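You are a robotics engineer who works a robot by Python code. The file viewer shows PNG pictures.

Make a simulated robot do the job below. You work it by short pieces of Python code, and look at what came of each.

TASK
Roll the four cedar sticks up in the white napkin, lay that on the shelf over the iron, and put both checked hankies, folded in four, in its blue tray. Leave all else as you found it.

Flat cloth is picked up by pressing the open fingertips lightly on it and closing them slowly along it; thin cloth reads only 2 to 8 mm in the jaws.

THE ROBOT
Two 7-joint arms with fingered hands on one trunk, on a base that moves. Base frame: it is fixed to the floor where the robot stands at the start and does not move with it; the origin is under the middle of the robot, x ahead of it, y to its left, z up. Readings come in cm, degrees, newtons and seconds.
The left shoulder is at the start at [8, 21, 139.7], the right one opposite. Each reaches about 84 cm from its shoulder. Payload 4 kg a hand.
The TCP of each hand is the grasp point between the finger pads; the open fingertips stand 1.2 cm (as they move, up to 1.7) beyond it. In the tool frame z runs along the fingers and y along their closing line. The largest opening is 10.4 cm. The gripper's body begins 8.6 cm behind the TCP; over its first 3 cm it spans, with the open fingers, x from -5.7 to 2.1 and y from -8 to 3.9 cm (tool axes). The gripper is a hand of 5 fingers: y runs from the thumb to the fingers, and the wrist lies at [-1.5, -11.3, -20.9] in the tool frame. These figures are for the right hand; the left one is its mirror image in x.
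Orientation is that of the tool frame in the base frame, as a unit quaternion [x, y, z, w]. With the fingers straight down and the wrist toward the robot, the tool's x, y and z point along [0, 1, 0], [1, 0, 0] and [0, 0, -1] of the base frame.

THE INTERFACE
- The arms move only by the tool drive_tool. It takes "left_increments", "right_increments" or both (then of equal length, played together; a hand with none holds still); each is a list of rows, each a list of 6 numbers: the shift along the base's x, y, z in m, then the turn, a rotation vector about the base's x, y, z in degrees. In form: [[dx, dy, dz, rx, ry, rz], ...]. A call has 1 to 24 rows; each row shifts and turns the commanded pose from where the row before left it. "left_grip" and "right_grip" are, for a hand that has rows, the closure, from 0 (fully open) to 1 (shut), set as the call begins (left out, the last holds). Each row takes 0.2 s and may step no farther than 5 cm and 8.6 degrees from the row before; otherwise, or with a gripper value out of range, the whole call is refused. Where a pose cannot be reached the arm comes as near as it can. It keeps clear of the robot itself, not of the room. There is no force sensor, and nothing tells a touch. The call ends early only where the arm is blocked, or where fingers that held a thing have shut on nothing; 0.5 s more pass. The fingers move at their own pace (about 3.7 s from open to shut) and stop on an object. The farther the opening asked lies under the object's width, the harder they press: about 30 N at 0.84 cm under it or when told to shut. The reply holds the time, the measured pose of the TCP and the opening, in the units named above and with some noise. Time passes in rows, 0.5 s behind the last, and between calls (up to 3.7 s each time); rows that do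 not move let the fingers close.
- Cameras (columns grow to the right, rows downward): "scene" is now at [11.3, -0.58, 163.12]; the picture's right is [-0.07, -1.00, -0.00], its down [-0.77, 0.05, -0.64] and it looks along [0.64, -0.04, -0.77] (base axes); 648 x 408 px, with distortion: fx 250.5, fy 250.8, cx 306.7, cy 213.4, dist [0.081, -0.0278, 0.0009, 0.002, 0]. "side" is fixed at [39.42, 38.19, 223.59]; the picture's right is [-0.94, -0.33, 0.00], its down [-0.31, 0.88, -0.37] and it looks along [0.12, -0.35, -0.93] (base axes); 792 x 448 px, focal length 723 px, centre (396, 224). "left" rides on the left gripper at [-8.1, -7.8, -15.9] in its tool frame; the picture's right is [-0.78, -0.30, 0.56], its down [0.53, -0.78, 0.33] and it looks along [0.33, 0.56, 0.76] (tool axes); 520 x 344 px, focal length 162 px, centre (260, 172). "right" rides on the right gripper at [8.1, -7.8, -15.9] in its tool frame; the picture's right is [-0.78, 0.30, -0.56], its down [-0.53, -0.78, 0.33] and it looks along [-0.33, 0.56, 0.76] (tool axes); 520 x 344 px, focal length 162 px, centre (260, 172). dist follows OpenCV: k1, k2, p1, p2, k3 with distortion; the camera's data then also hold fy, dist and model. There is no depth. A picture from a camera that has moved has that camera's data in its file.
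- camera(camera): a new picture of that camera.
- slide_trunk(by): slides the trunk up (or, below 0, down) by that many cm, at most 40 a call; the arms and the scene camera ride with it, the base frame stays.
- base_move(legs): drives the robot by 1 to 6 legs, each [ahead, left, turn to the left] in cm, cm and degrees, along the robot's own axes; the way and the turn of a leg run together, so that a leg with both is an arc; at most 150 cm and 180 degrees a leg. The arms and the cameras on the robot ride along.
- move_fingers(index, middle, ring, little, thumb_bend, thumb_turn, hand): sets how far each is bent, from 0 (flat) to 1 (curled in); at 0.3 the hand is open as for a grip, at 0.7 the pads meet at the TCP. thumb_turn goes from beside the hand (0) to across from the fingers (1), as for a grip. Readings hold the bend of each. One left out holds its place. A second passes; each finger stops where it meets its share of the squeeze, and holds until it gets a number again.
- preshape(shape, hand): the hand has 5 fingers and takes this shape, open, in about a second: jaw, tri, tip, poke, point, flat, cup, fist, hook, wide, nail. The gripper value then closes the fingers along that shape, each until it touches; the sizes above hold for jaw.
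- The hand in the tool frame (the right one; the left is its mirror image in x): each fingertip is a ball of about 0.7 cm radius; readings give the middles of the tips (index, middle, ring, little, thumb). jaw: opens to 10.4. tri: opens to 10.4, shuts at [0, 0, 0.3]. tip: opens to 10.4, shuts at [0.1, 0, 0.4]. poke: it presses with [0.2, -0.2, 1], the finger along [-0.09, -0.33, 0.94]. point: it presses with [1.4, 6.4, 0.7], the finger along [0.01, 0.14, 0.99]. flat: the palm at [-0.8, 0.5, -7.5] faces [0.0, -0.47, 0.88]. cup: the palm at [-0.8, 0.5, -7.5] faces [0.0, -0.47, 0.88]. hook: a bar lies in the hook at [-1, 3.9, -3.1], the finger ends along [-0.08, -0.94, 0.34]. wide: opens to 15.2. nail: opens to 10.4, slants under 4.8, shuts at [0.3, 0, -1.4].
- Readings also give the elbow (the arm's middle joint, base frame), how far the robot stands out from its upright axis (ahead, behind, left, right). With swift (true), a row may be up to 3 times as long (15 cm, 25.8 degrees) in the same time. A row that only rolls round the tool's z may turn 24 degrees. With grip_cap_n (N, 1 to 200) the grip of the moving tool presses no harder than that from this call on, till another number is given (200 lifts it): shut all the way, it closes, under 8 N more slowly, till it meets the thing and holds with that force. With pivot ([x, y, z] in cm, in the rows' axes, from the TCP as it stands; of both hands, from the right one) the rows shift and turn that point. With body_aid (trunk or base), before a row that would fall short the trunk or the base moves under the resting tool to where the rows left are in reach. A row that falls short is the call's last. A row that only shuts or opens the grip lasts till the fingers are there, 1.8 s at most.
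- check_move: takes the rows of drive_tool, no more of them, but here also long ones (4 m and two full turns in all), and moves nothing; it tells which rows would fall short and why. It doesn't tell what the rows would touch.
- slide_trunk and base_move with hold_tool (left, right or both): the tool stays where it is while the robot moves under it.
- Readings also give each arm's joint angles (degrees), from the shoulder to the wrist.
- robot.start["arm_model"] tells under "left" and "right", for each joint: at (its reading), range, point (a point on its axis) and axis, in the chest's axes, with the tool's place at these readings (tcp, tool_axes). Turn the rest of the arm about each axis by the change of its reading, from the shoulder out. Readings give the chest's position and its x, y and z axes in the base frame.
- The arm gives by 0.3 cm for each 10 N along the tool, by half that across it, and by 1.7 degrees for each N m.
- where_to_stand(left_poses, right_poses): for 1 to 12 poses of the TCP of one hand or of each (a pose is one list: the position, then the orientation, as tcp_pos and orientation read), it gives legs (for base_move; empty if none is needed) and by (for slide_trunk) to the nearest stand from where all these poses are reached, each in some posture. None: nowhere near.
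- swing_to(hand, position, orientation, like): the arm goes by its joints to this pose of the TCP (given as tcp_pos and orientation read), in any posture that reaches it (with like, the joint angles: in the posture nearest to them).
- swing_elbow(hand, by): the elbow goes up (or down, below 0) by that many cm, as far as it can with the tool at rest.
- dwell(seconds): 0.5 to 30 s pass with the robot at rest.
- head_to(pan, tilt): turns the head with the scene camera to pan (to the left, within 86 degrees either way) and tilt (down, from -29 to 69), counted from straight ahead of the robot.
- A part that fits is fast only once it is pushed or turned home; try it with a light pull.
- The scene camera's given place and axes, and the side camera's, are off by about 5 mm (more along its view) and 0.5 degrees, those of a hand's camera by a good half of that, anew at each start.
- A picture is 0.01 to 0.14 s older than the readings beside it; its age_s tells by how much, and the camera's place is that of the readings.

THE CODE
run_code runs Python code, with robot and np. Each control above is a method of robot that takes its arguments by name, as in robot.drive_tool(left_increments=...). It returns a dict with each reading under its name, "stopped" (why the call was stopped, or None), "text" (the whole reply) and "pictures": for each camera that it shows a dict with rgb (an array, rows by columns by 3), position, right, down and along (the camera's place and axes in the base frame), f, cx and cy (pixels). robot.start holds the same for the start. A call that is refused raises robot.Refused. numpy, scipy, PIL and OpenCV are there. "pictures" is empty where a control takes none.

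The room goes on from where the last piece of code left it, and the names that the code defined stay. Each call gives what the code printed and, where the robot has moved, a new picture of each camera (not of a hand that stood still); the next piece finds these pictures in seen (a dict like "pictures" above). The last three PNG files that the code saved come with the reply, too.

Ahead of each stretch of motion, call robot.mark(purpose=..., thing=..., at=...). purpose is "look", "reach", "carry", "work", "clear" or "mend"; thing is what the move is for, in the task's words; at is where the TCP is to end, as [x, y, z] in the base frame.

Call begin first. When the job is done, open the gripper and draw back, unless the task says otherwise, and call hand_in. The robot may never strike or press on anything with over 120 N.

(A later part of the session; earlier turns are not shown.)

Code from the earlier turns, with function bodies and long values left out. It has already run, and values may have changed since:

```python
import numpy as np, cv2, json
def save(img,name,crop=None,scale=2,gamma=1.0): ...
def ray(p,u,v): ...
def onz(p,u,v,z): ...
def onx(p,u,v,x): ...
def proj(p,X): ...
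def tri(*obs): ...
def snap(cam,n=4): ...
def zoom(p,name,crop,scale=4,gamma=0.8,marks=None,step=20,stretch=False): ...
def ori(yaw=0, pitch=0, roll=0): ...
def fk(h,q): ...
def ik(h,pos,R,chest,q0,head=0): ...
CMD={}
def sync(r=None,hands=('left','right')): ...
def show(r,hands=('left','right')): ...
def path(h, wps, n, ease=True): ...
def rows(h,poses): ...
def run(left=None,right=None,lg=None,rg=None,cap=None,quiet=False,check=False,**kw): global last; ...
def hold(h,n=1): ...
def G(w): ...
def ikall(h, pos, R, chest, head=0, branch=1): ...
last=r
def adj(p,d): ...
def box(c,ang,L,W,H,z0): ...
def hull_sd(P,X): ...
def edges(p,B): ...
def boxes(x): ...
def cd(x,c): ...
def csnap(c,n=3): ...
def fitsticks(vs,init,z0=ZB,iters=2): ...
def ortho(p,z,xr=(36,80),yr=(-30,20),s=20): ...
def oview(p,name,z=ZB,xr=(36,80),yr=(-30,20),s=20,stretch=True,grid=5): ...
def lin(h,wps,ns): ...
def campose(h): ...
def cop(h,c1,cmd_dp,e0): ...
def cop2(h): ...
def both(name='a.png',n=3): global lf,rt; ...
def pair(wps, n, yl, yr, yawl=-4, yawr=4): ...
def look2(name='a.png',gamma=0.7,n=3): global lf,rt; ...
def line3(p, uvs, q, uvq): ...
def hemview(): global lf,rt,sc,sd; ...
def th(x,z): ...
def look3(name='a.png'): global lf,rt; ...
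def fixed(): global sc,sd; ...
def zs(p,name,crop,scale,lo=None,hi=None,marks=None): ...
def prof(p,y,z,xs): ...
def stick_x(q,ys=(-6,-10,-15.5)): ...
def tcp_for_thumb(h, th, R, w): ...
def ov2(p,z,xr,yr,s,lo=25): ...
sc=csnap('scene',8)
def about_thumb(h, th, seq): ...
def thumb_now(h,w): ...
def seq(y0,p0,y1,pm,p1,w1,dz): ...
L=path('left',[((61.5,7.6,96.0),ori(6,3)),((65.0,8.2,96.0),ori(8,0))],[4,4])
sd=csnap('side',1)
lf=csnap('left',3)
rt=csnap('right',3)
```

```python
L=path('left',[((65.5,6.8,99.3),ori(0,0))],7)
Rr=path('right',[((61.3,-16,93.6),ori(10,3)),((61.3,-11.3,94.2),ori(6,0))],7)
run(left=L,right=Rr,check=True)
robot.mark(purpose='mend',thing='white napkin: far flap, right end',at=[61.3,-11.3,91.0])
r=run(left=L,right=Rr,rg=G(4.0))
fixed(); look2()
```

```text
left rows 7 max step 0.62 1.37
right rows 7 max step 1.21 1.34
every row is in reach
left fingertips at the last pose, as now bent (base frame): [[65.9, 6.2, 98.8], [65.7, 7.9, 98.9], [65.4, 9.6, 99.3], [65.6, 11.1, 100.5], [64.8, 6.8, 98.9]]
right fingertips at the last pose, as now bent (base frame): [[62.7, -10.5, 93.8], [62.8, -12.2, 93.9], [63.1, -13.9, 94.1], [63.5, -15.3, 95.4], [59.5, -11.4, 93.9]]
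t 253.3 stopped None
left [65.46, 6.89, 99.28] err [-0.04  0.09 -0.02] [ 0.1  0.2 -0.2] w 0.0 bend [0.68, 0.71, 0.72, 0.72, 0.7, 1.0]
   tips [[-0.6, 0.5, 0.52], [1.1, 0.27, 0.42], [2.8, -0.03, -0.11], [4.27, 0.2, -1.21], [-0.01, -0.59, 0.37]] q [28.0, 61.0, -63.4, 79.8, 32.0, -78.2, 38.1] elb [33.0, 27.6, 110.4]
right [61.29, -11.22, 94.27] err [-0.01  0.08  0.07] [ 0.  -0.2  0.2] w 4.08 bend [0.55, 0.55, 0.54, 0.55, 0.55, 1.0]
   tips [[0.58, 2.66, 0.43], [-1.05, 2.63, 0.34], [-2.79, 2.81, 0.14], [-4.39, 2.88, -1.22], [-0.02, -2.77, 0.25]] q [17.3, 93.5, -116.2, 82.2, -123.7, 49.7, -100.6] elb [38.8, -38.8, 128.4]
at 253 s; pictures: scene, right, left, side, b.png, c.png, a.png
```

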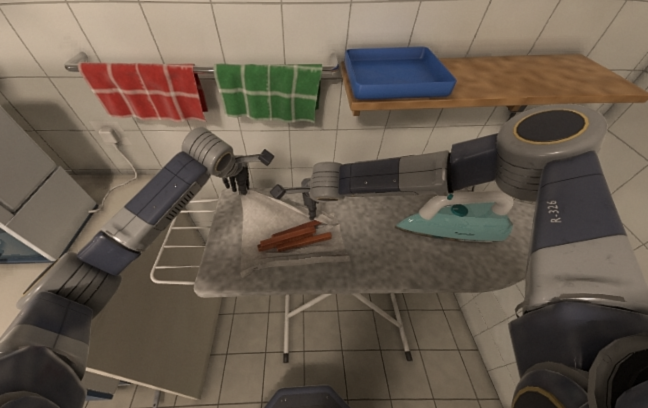

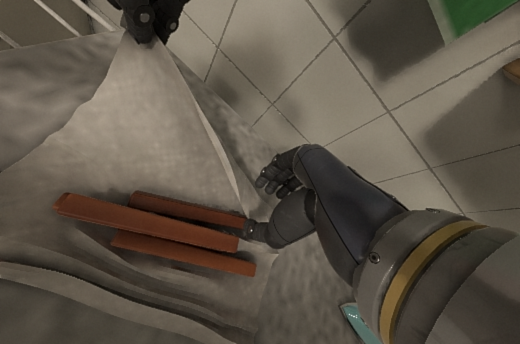

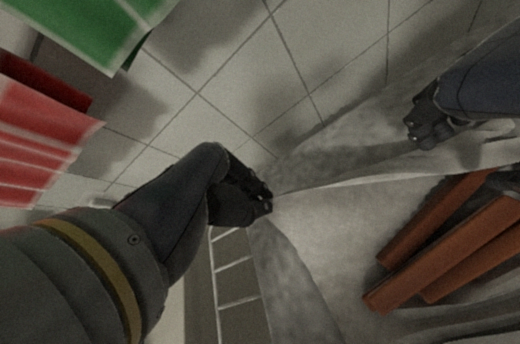

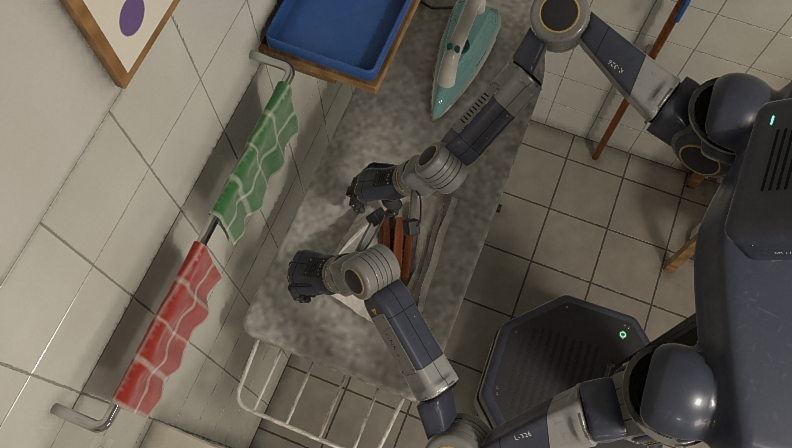

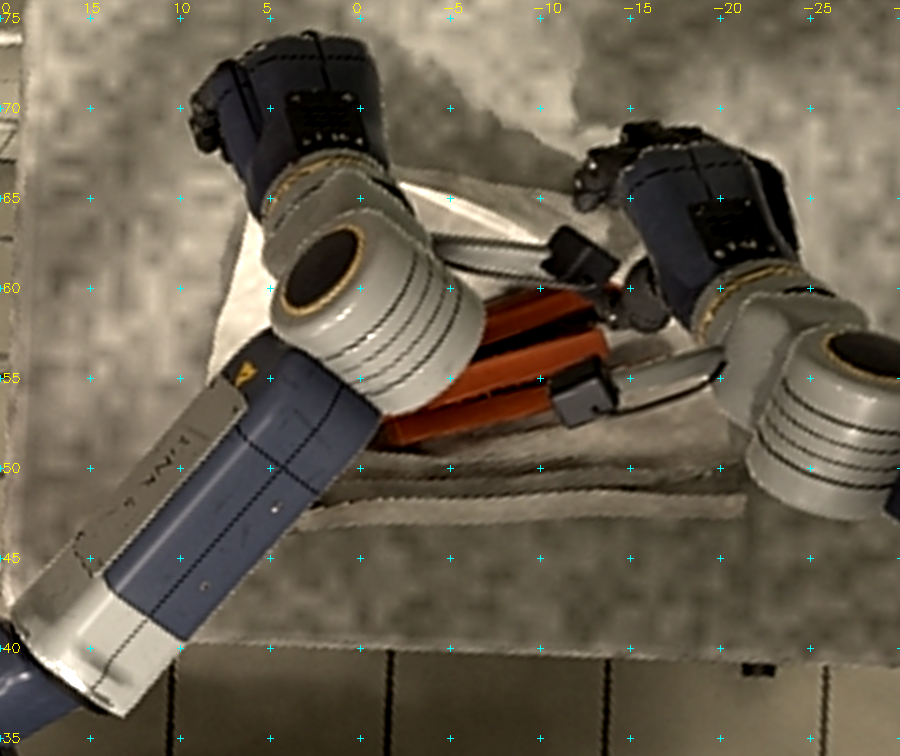

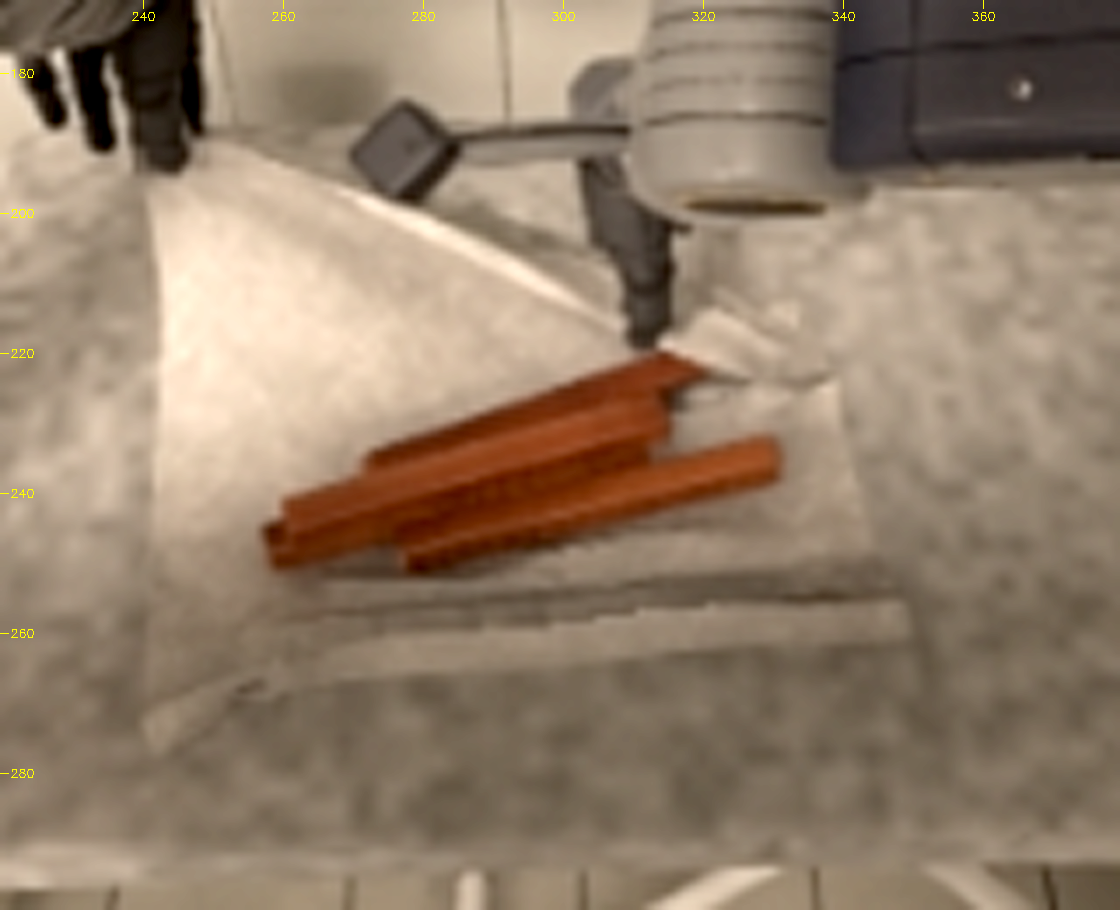

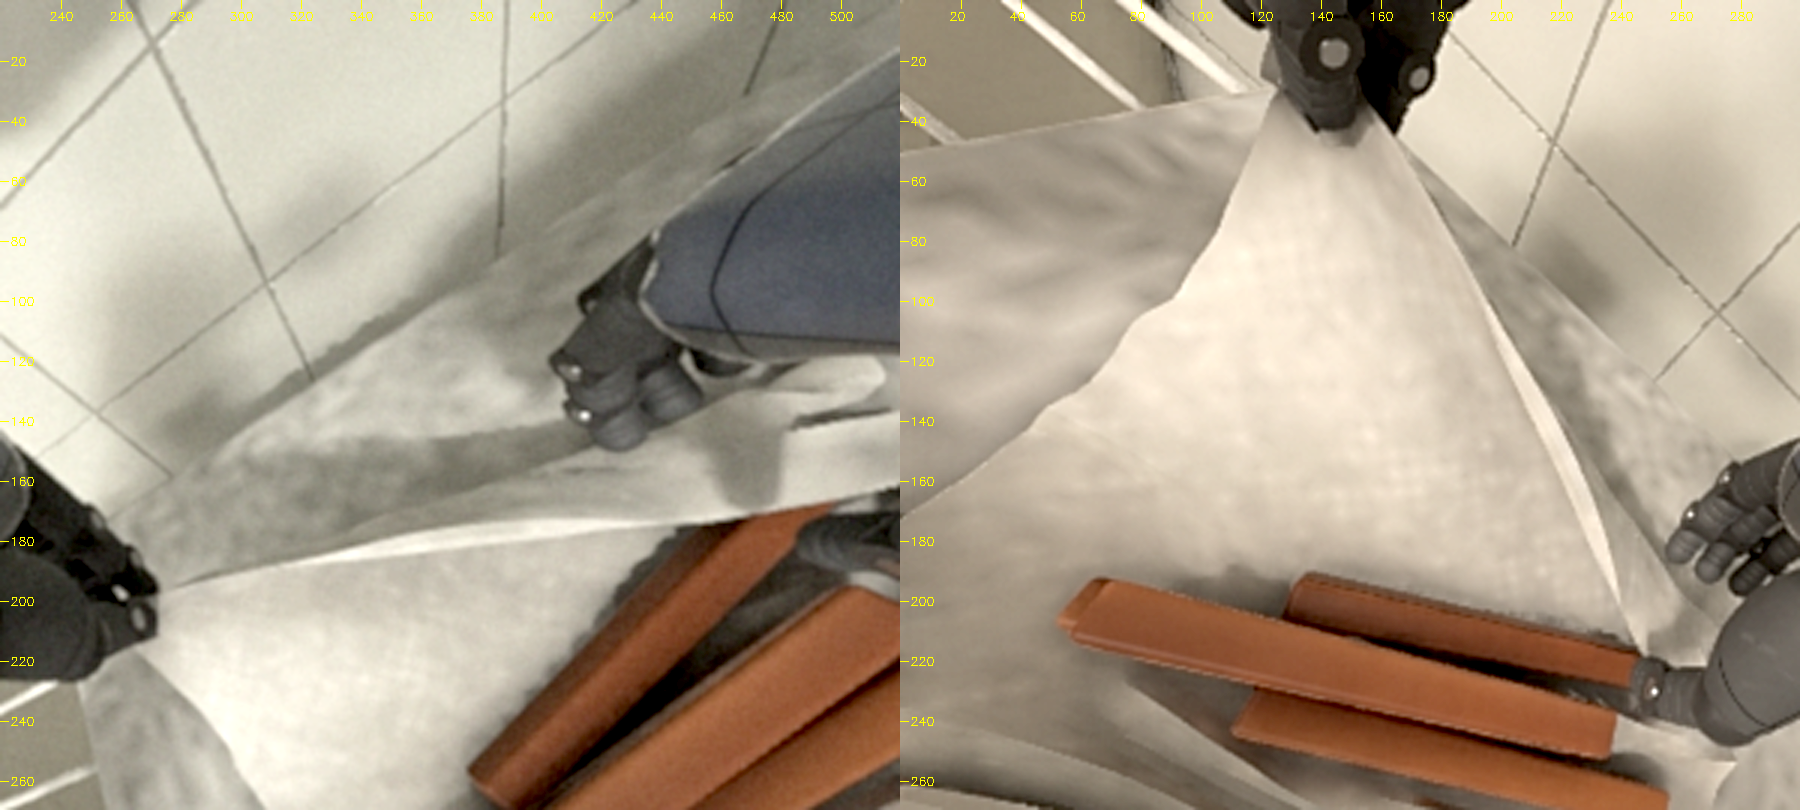

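```python
def plane(p,a,b):
    o=np.array(p['position'],float); 
    d1=ray(p,*a); d2=ray(p,*b)
    d1=d1[1] if isinstance(d1,tuple) else d1; d2=d2[1] if isinstance(d2,tuple) else d2
    n=np.cross(d1,d2); n/=np.linalg.norm(n); return n,n@o
PL=[plane(sc,(290,207.5),(308.6,217.9)),plane(rt,(222,148),(240,197)),plane(lf,(400,178),(470,171.5))]
for y in (-4,-8,-11,-13):
    A=np.array([[n[0],n[2]] for n,d in PL]); b=np.array([d-n[1]*y for n,d in PL])
    s=np.linalg.lstsq(A,b,rcond=None)[0]; print(y,s.round(2),(A@s-b).round(2))
print([n.round(2) for n,d in PL])
print('D',onz(sc,272,234.3,89.5).round(1),onz(sc,314,220,89.5).round(1))
```

```text
-4 [62.62 95.76] [-0.26  0.33 -0.06]
-8 [61.49 93.19] [-0.23  0.29 -0.06]
-11 [60.64 91.27] [-0.21  0.26 -0.05]
-13 [60.07 89.98] [-0.19  0.24 -0.05]
[array([-0.65,  0.53, -0.55]), array([-0.69,  0.53, -0.5 ]), array([-0.86,  0.42, -0.29])]
D [56.3 -0.2 89.5] [ 60.8 -12.7  89.5]
at 253 s; pictures: none, as the robot has not moved
```

```python
r=run(right=path('right',[((61.7,-10.5,91.1),ori(4,-3))],4),quiet=True)
r=run(right=lin('right',[((61.4,-10.5,91.0),None),(None,None)],[4,4]),rg=1,cap=20)
both(); look2('b.png')
```

```text
t 259.4 stopped None
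right [61.33, -10.44, 91.01] err [-0.07  0.06  0.01] [ 0.1 -0.2 -0. ] w 0.0 bend [0.64, 0.72, 0.72, 0.72, 0.7, 1.0]
   tips [[0.99, 0.99, 0.67], [-1.19, -0.28, 0.31], [-2.7, 0.05, 0.0], [-4.14, 0.21, -1.16], [0.27, -0.1, 0.33]] q [13.8, 89.4, -117.4, 76.3, -122.0, 49.7, -101.1] elb [39.6, -37.0, 126.3]
at 259 s; pictures: scene, right, side, a.png, b.png
```

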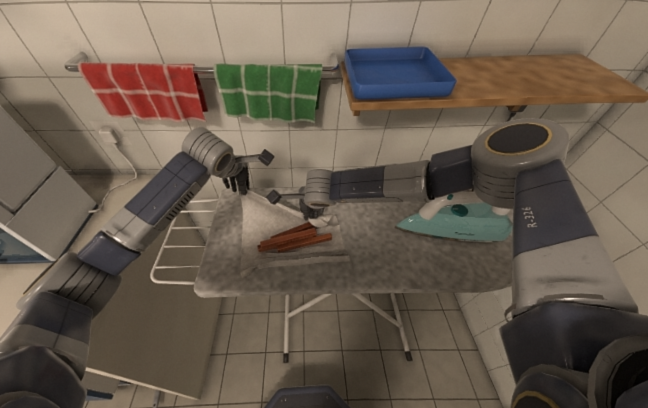

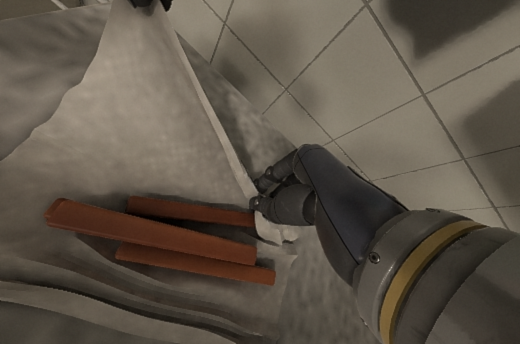

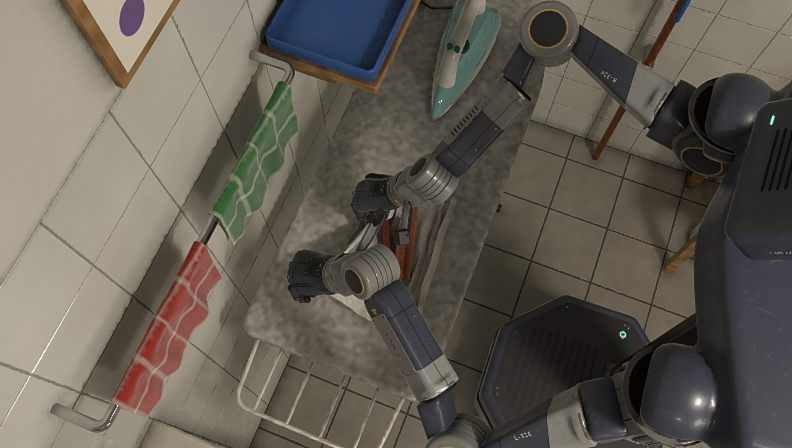

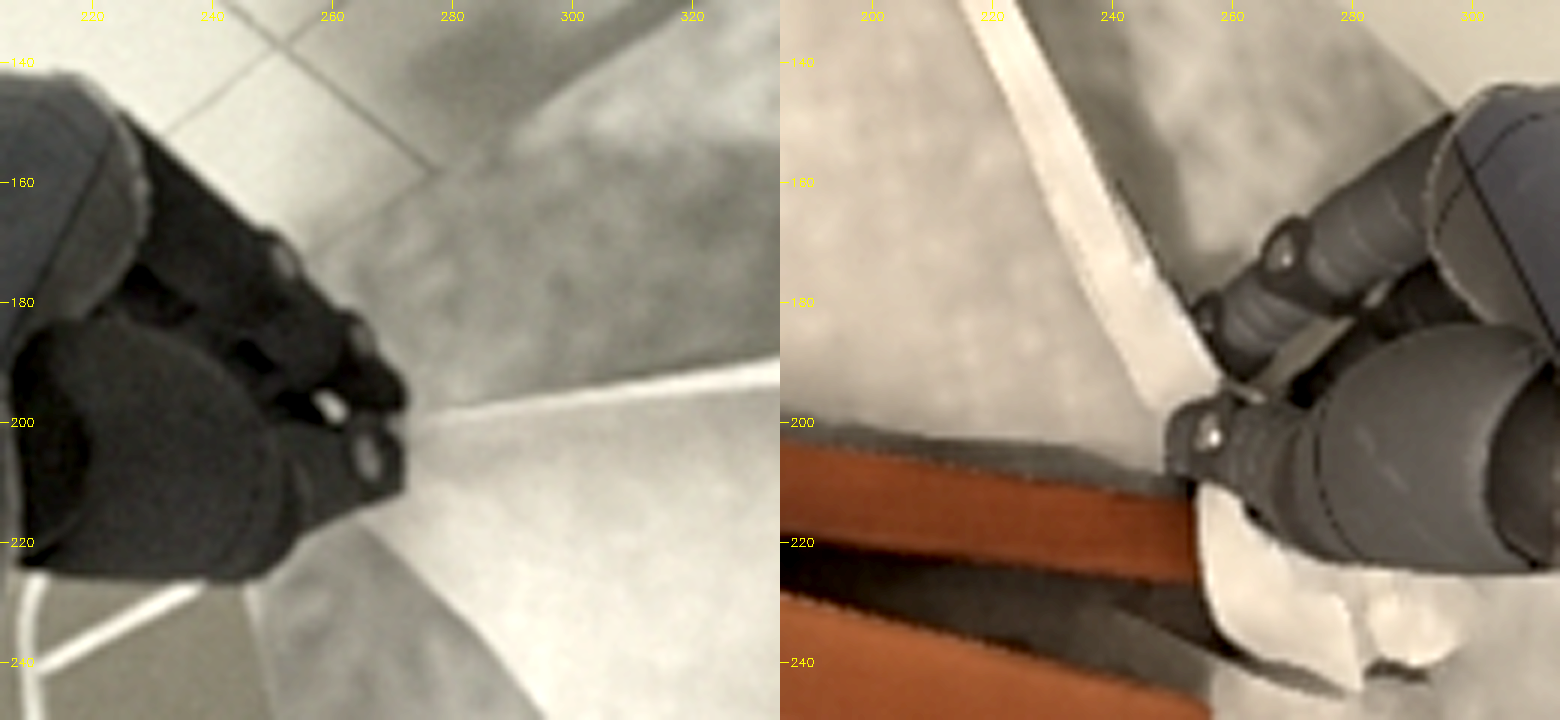

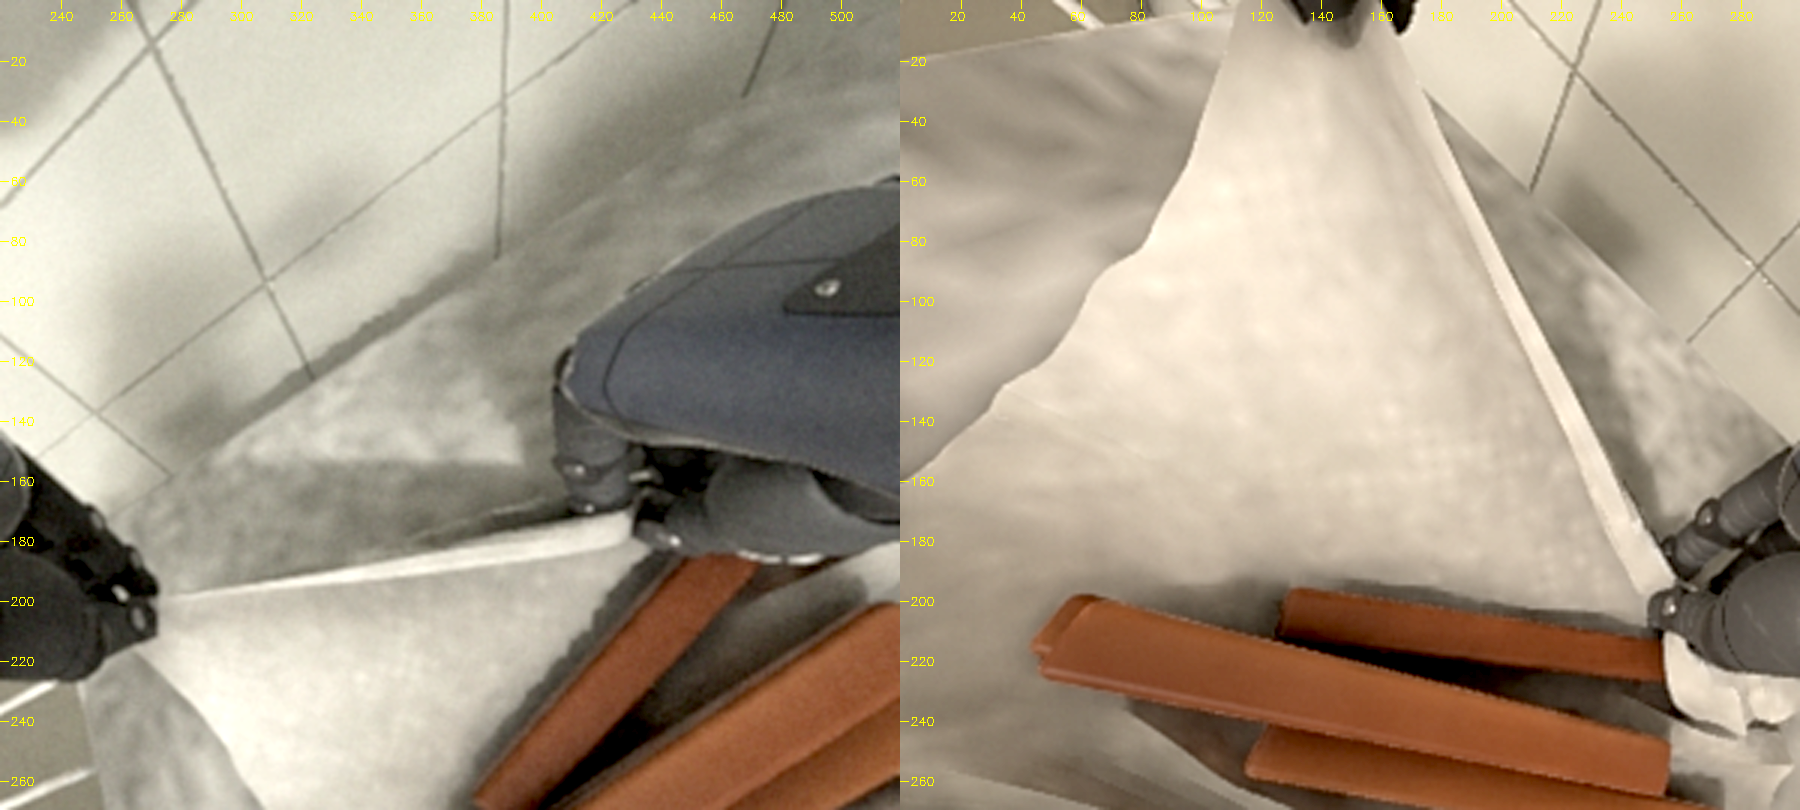

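```python
L=path('left',[((66.3,7.4,98.2),ori(-7,0)),((69.3,8.3,94.3),ori(-14,0))],9)
Rr=path('right',[((64,-11.3,94.3),ori(10,0)),((69.8,-11.2,93.3),ori(16,0))],9)
print([round(float(np.linalg.norm(a[0]-b[0])),1) for a,b in zip(L,Rr)],np.linalg.norm(CMD['left'][0]-CMD['right'][0]))
c=run(left=L,right=Rr,check=True)
robot.mark(purpose='mend',thing='white napkin: lay the far flap open',at=[69.8,-11.2,93.3])
if 'every row' in c['text']:
    r=run(left=L,right=Rr)
    fixed(); look3()
```

```text
[19.4, 19.3, 19.2, 19.2, 19.2, 19.3, 19.4, 19.4, 19.5] 19.621162045098142
left rows 9 max step 1.16 2.06
right rows 9 max step 1.27 1.98
every row is in reach
left fingertips at the last pose, as now bent (base frame): [[69.5, 7.6, 93.8], [69.8, 9.3, 93.9], [69.9, 11.0, 94.3], [70.4, 12.4, 95.5], [68.6, 8.4, 93.9]]
right fingertips at the last pose, as now bent (base frame): [[70.4, -9.9, 92.7], [69.8, -12.4, 93.0], [70.5, -13.8, 93.3], [71.1, -15.2, 94.5], [69.5, -10.9, 93.0]]
t 261.7 stopped None
left [69.22, 8.32, 94.23] err [-0.08  0.02 -0.07] [-0.  -0.2  0.2] w 0.0 bend [0.68, 0.71, 0.72, 0.72, 0.7, 1.0]
   tips [[-0.6, 0.5, 0.52], [1.1, 0.27, 0.42], [2.8, -0.03, -0.11], [4.27, 0.2, -1.21], [-0.01, -0.59, 0.37]] q [28.0, 59.3, -62.7, 65.8, 41.3, -62.3, 15.0] elb [32.6, 27.3, 109.6]
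right [69.71, -11.08, 93.31] err [-0.09  0.12  0.01] [ 0.  -0.2  0.1] w 0.0 bend [0.64, 0.72, 0.72, 0.72, 0.7, 1.0]
   tips [[0.99, 0.99, 0.67], [-1.19, -0.28, 0.31], [-2.7, 0.05, 0.0], [-4.14, 0.21, -1.16], [0.23, 0.01, 0.33]] q [12.2, 88.1, -113.8, 57.4, -105.2, 38.0, -136.0] elb [39.8, -36.2, 125.5]
at 262 s; pictures: scene, right, left, side, b.png, c.png, a.png
```

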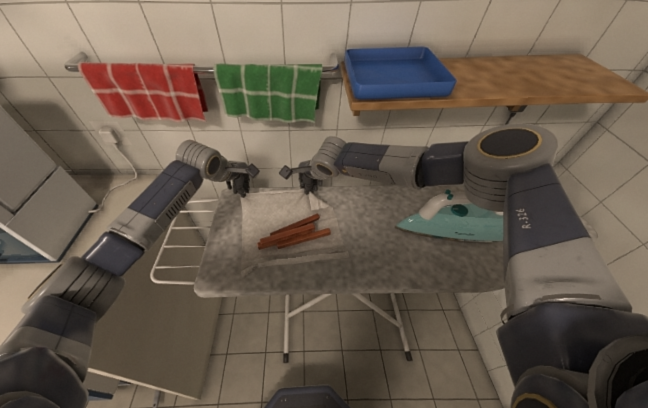

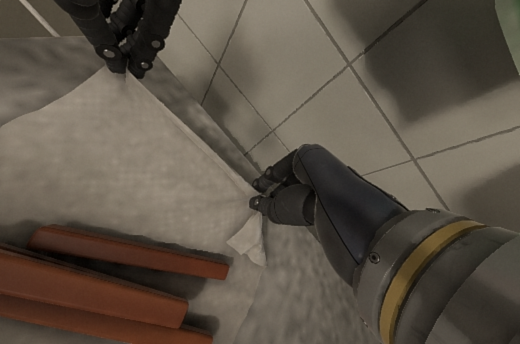

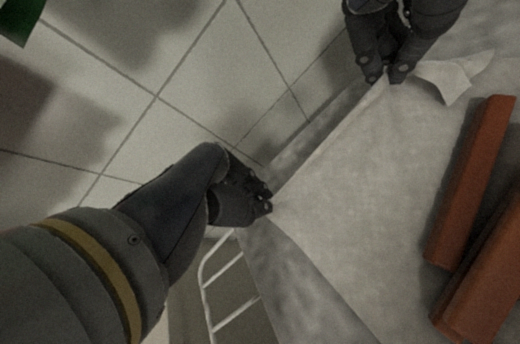

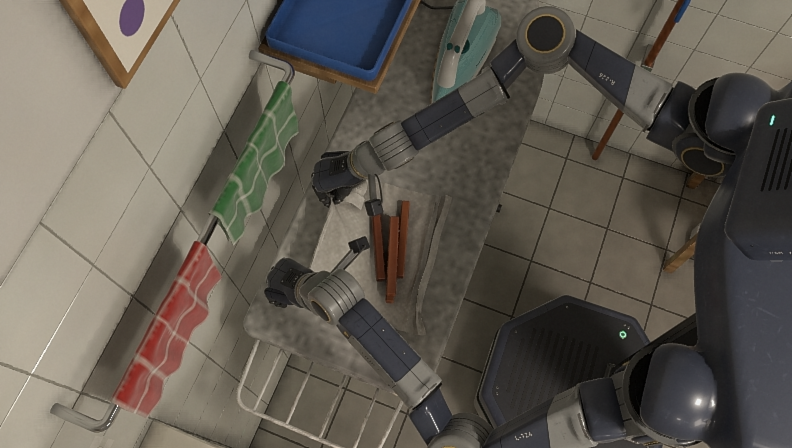

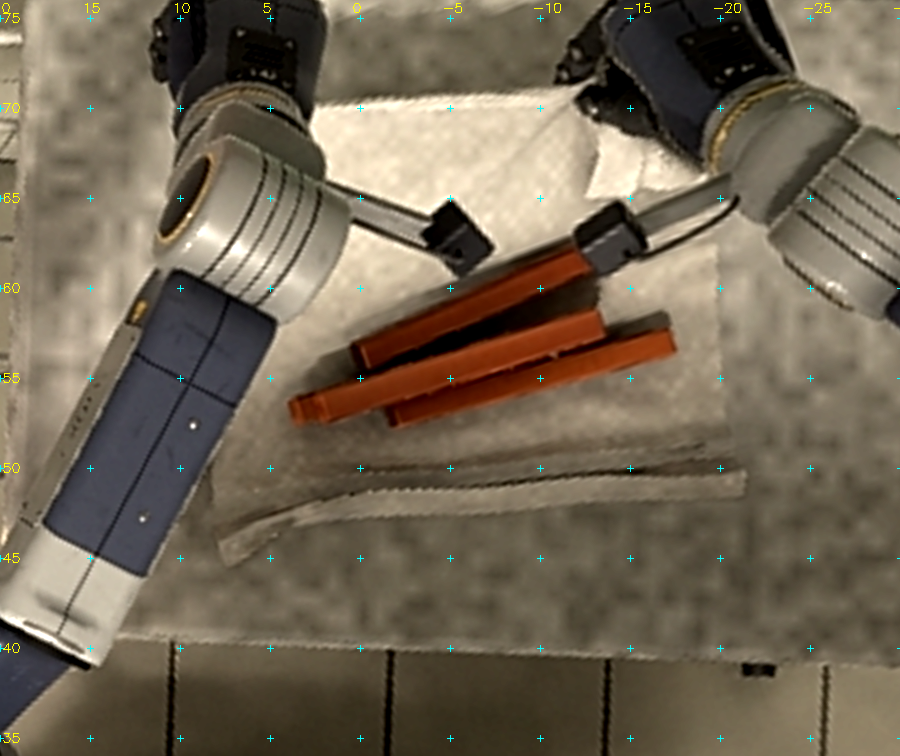

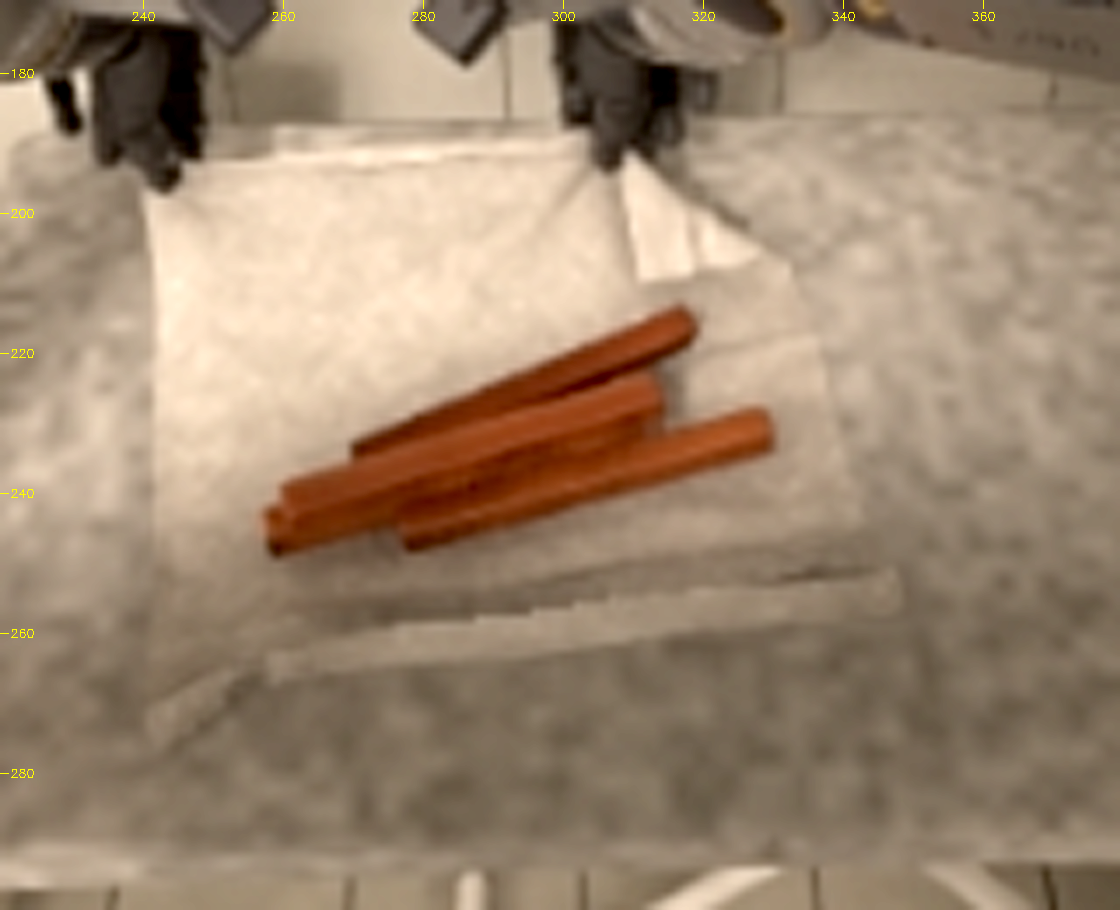

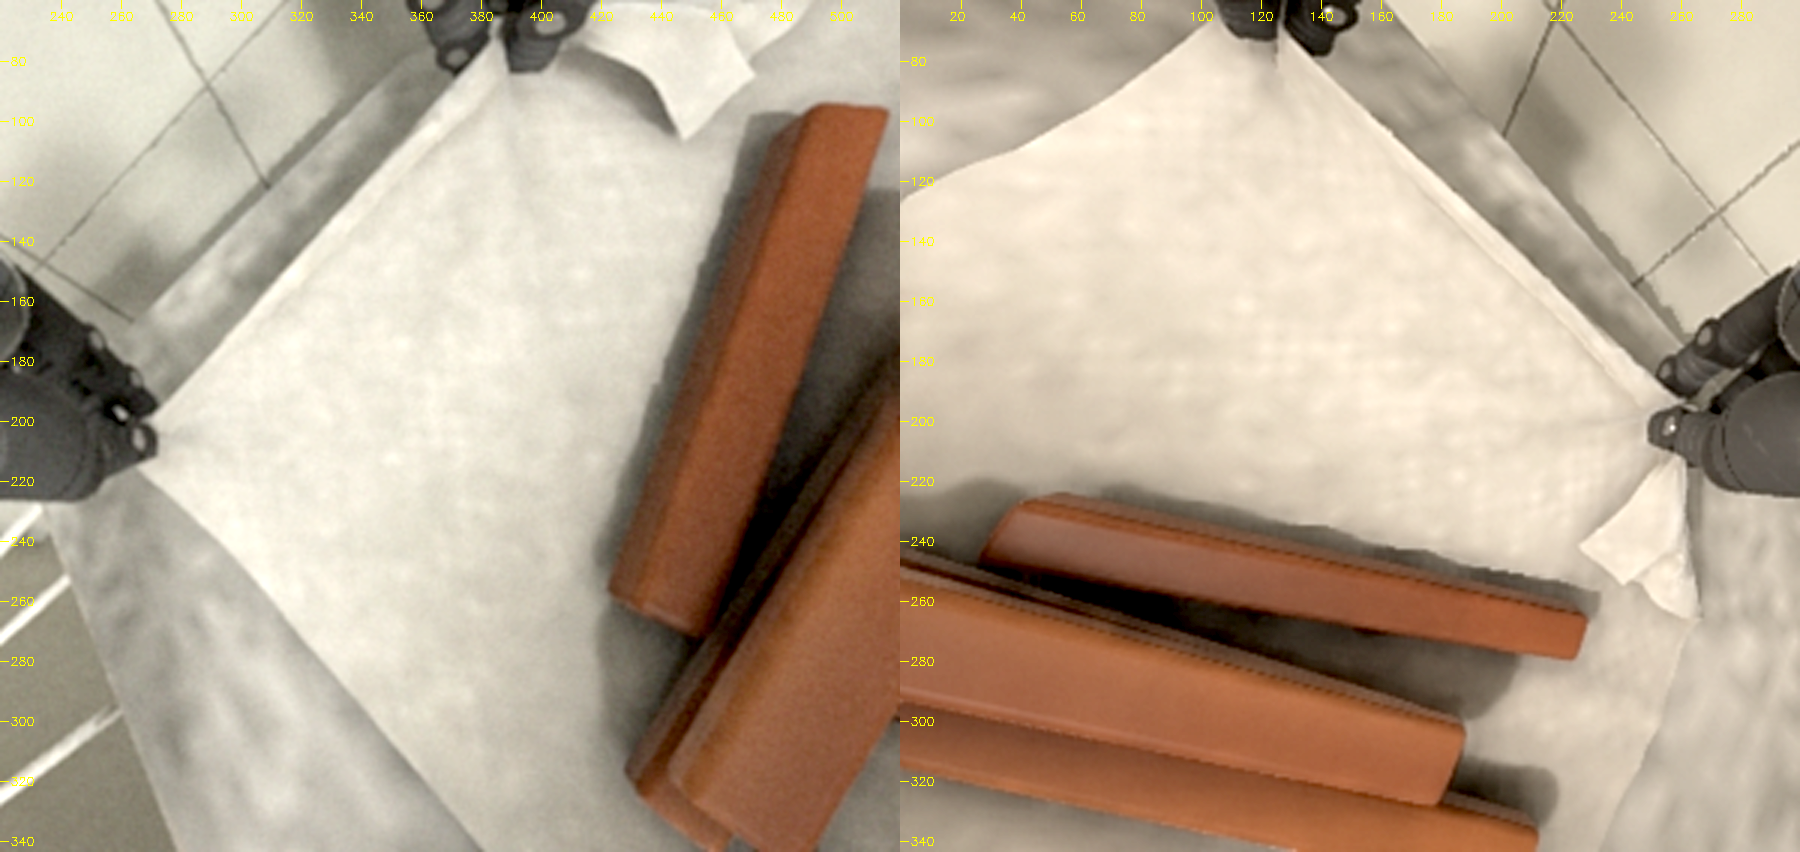

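```python
print(tri((sc,311.4,209.7),(lf,447.3,106),(rt,226.7,241.7)),tri((sc,319,209),(lf,471.7,85),(rt,243,254)))
L=path('left',[((70.2,8.5,91.6),None),((69.4,8.5,90.2),None)],[4,3])
Rr=path('right',[((70.9,-11.0,91.3),None),((70.1,-11.0,90.2),None)],[4,3])
robot.mark(purpose='mend',thing='white napkin: lay the far flap down',at=[70.1,-11,90.2])
r=run(left=L,right=Rr,quiet=True)
Rr=path('right',[((70.3,-11.0,90.5),None),((69.5,-12.2,93),None),((67,-14.5,94.5),ori(14,0))],[3,3,3])
r=run(right=Rr,rg=G(3.6))
fixed(); look2()
```

```text
(array([ 65.  , -12.2 ,  89.31]), [0.09, 0.13, 0.06]) (array([ 65.02, -14.66,  89.56]), [0.05, 0.2, 0.21])
t 265.9 stopped None
right [66.92, -14.5, 94.56] err [-0.08  0.    0.06] [ 0.  -0.2  0.1] w 3.67 bend [0.56, 0.56, 0.56, 0.56, 0.55, 1.0]
   tips [[0.53, 2.47, 0.4], [-1.07, 2.45, 0.46], [-2.69, 2.56, -0.02], [-4.3, 2.7, -1.23], [-0.05, -2.63, 0.3]] q [19.9, 92.0, -115.4, 69.4, -109.8, 38.7, -127.8] elb [38.4, -40.0, 127.7]
at 266 s; pictures: scene, right, left, side, b.png, c.png, a.png
```

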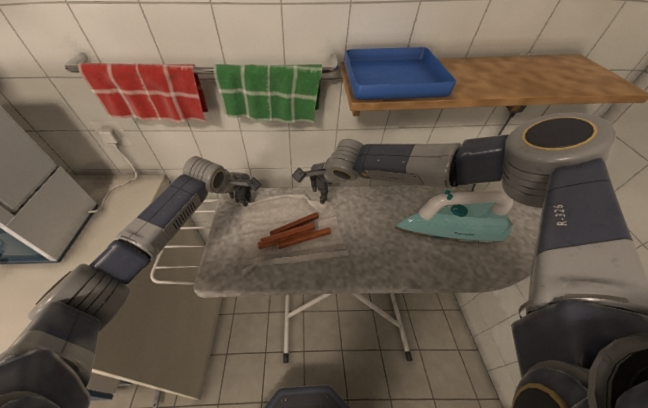

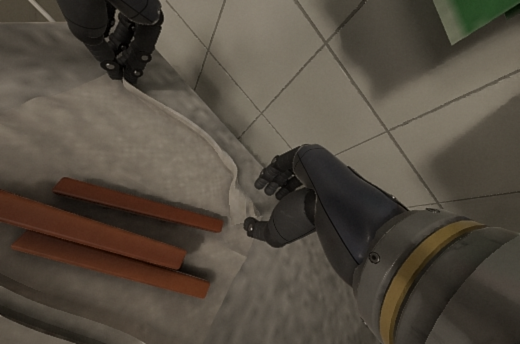

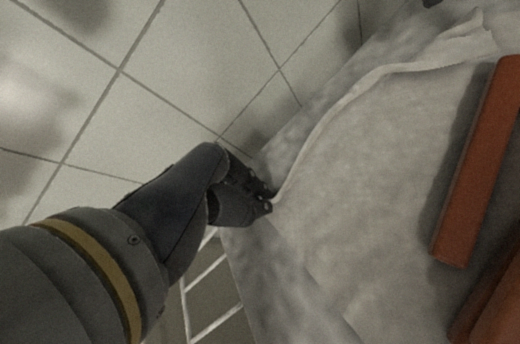

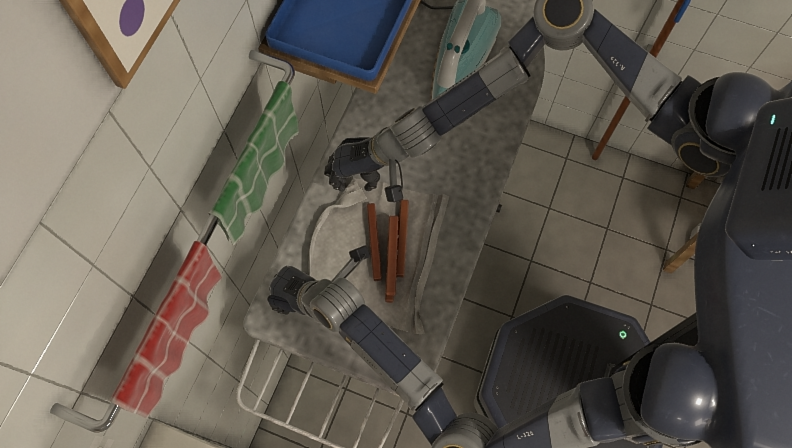

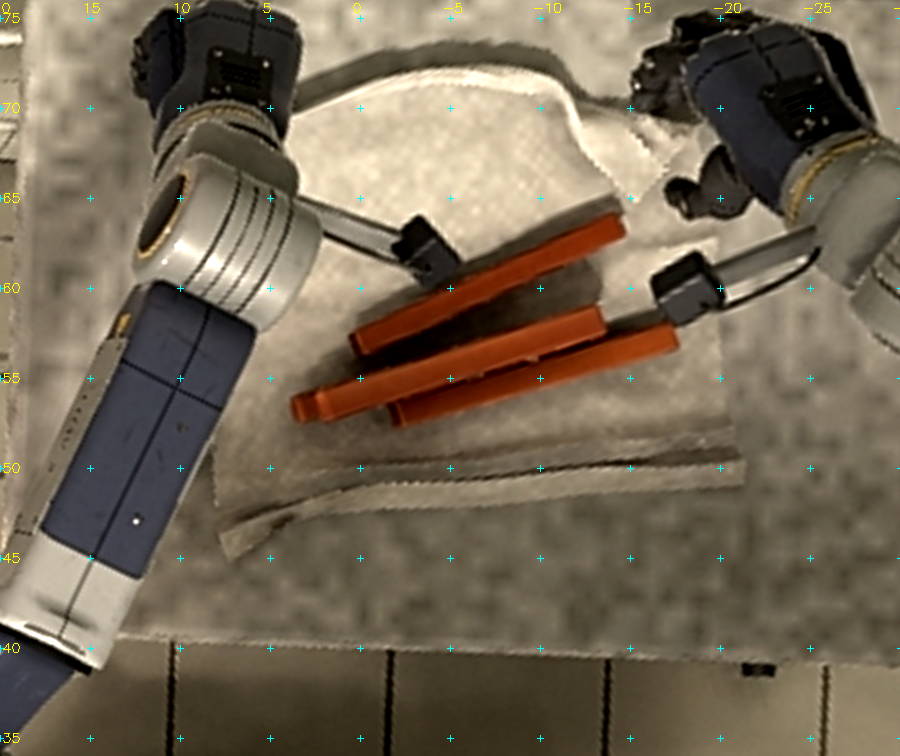

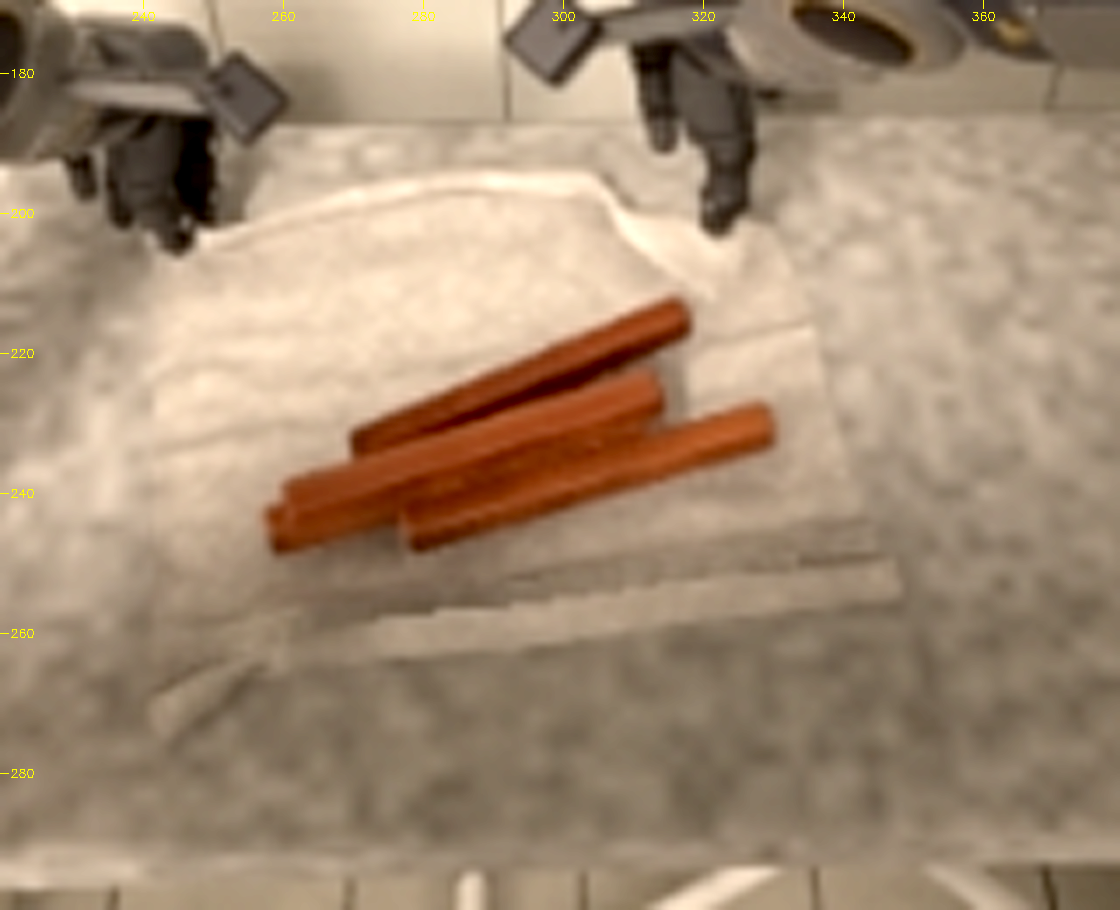

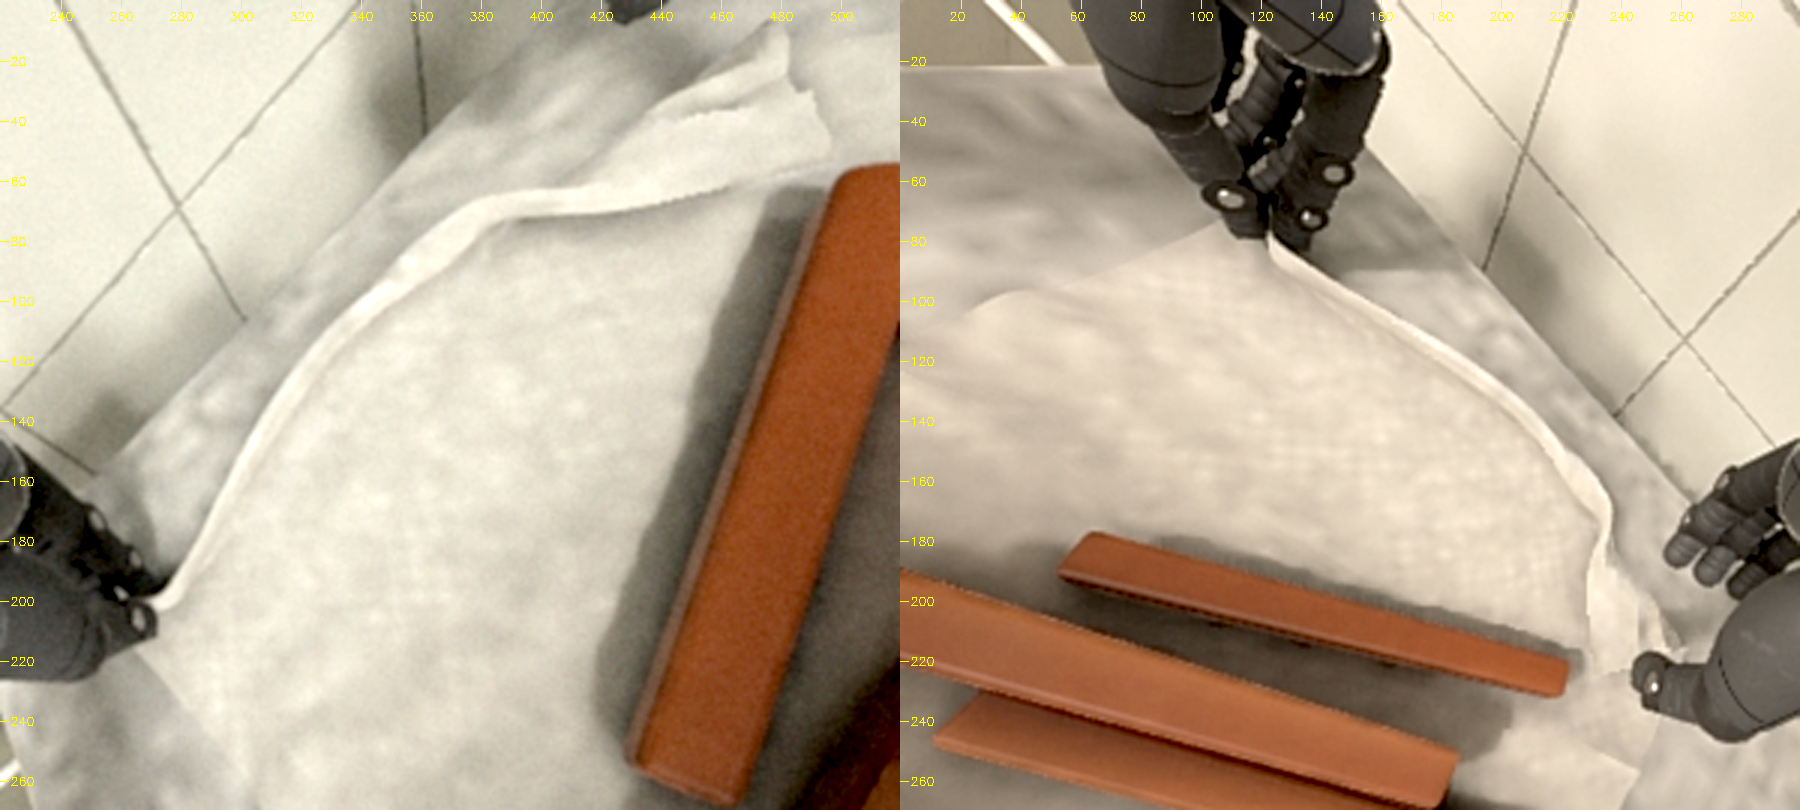

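```python
lf=csnap('left',6); rt=csnap('right',6); sd=csnap('side',6)
zoom(lf,'a.png',(360,0,520,110),8,stretch=True,gamma=1.4)
zoom(rt,'b.png',(190,140,300,280),7,stretch=True,gamma=1.2)
oview(sd,'c.png',88.6,(58,78),(-24,4),40,True,2)
```

```text
at 266 s; pictures: a.png, b.png, c.png
```

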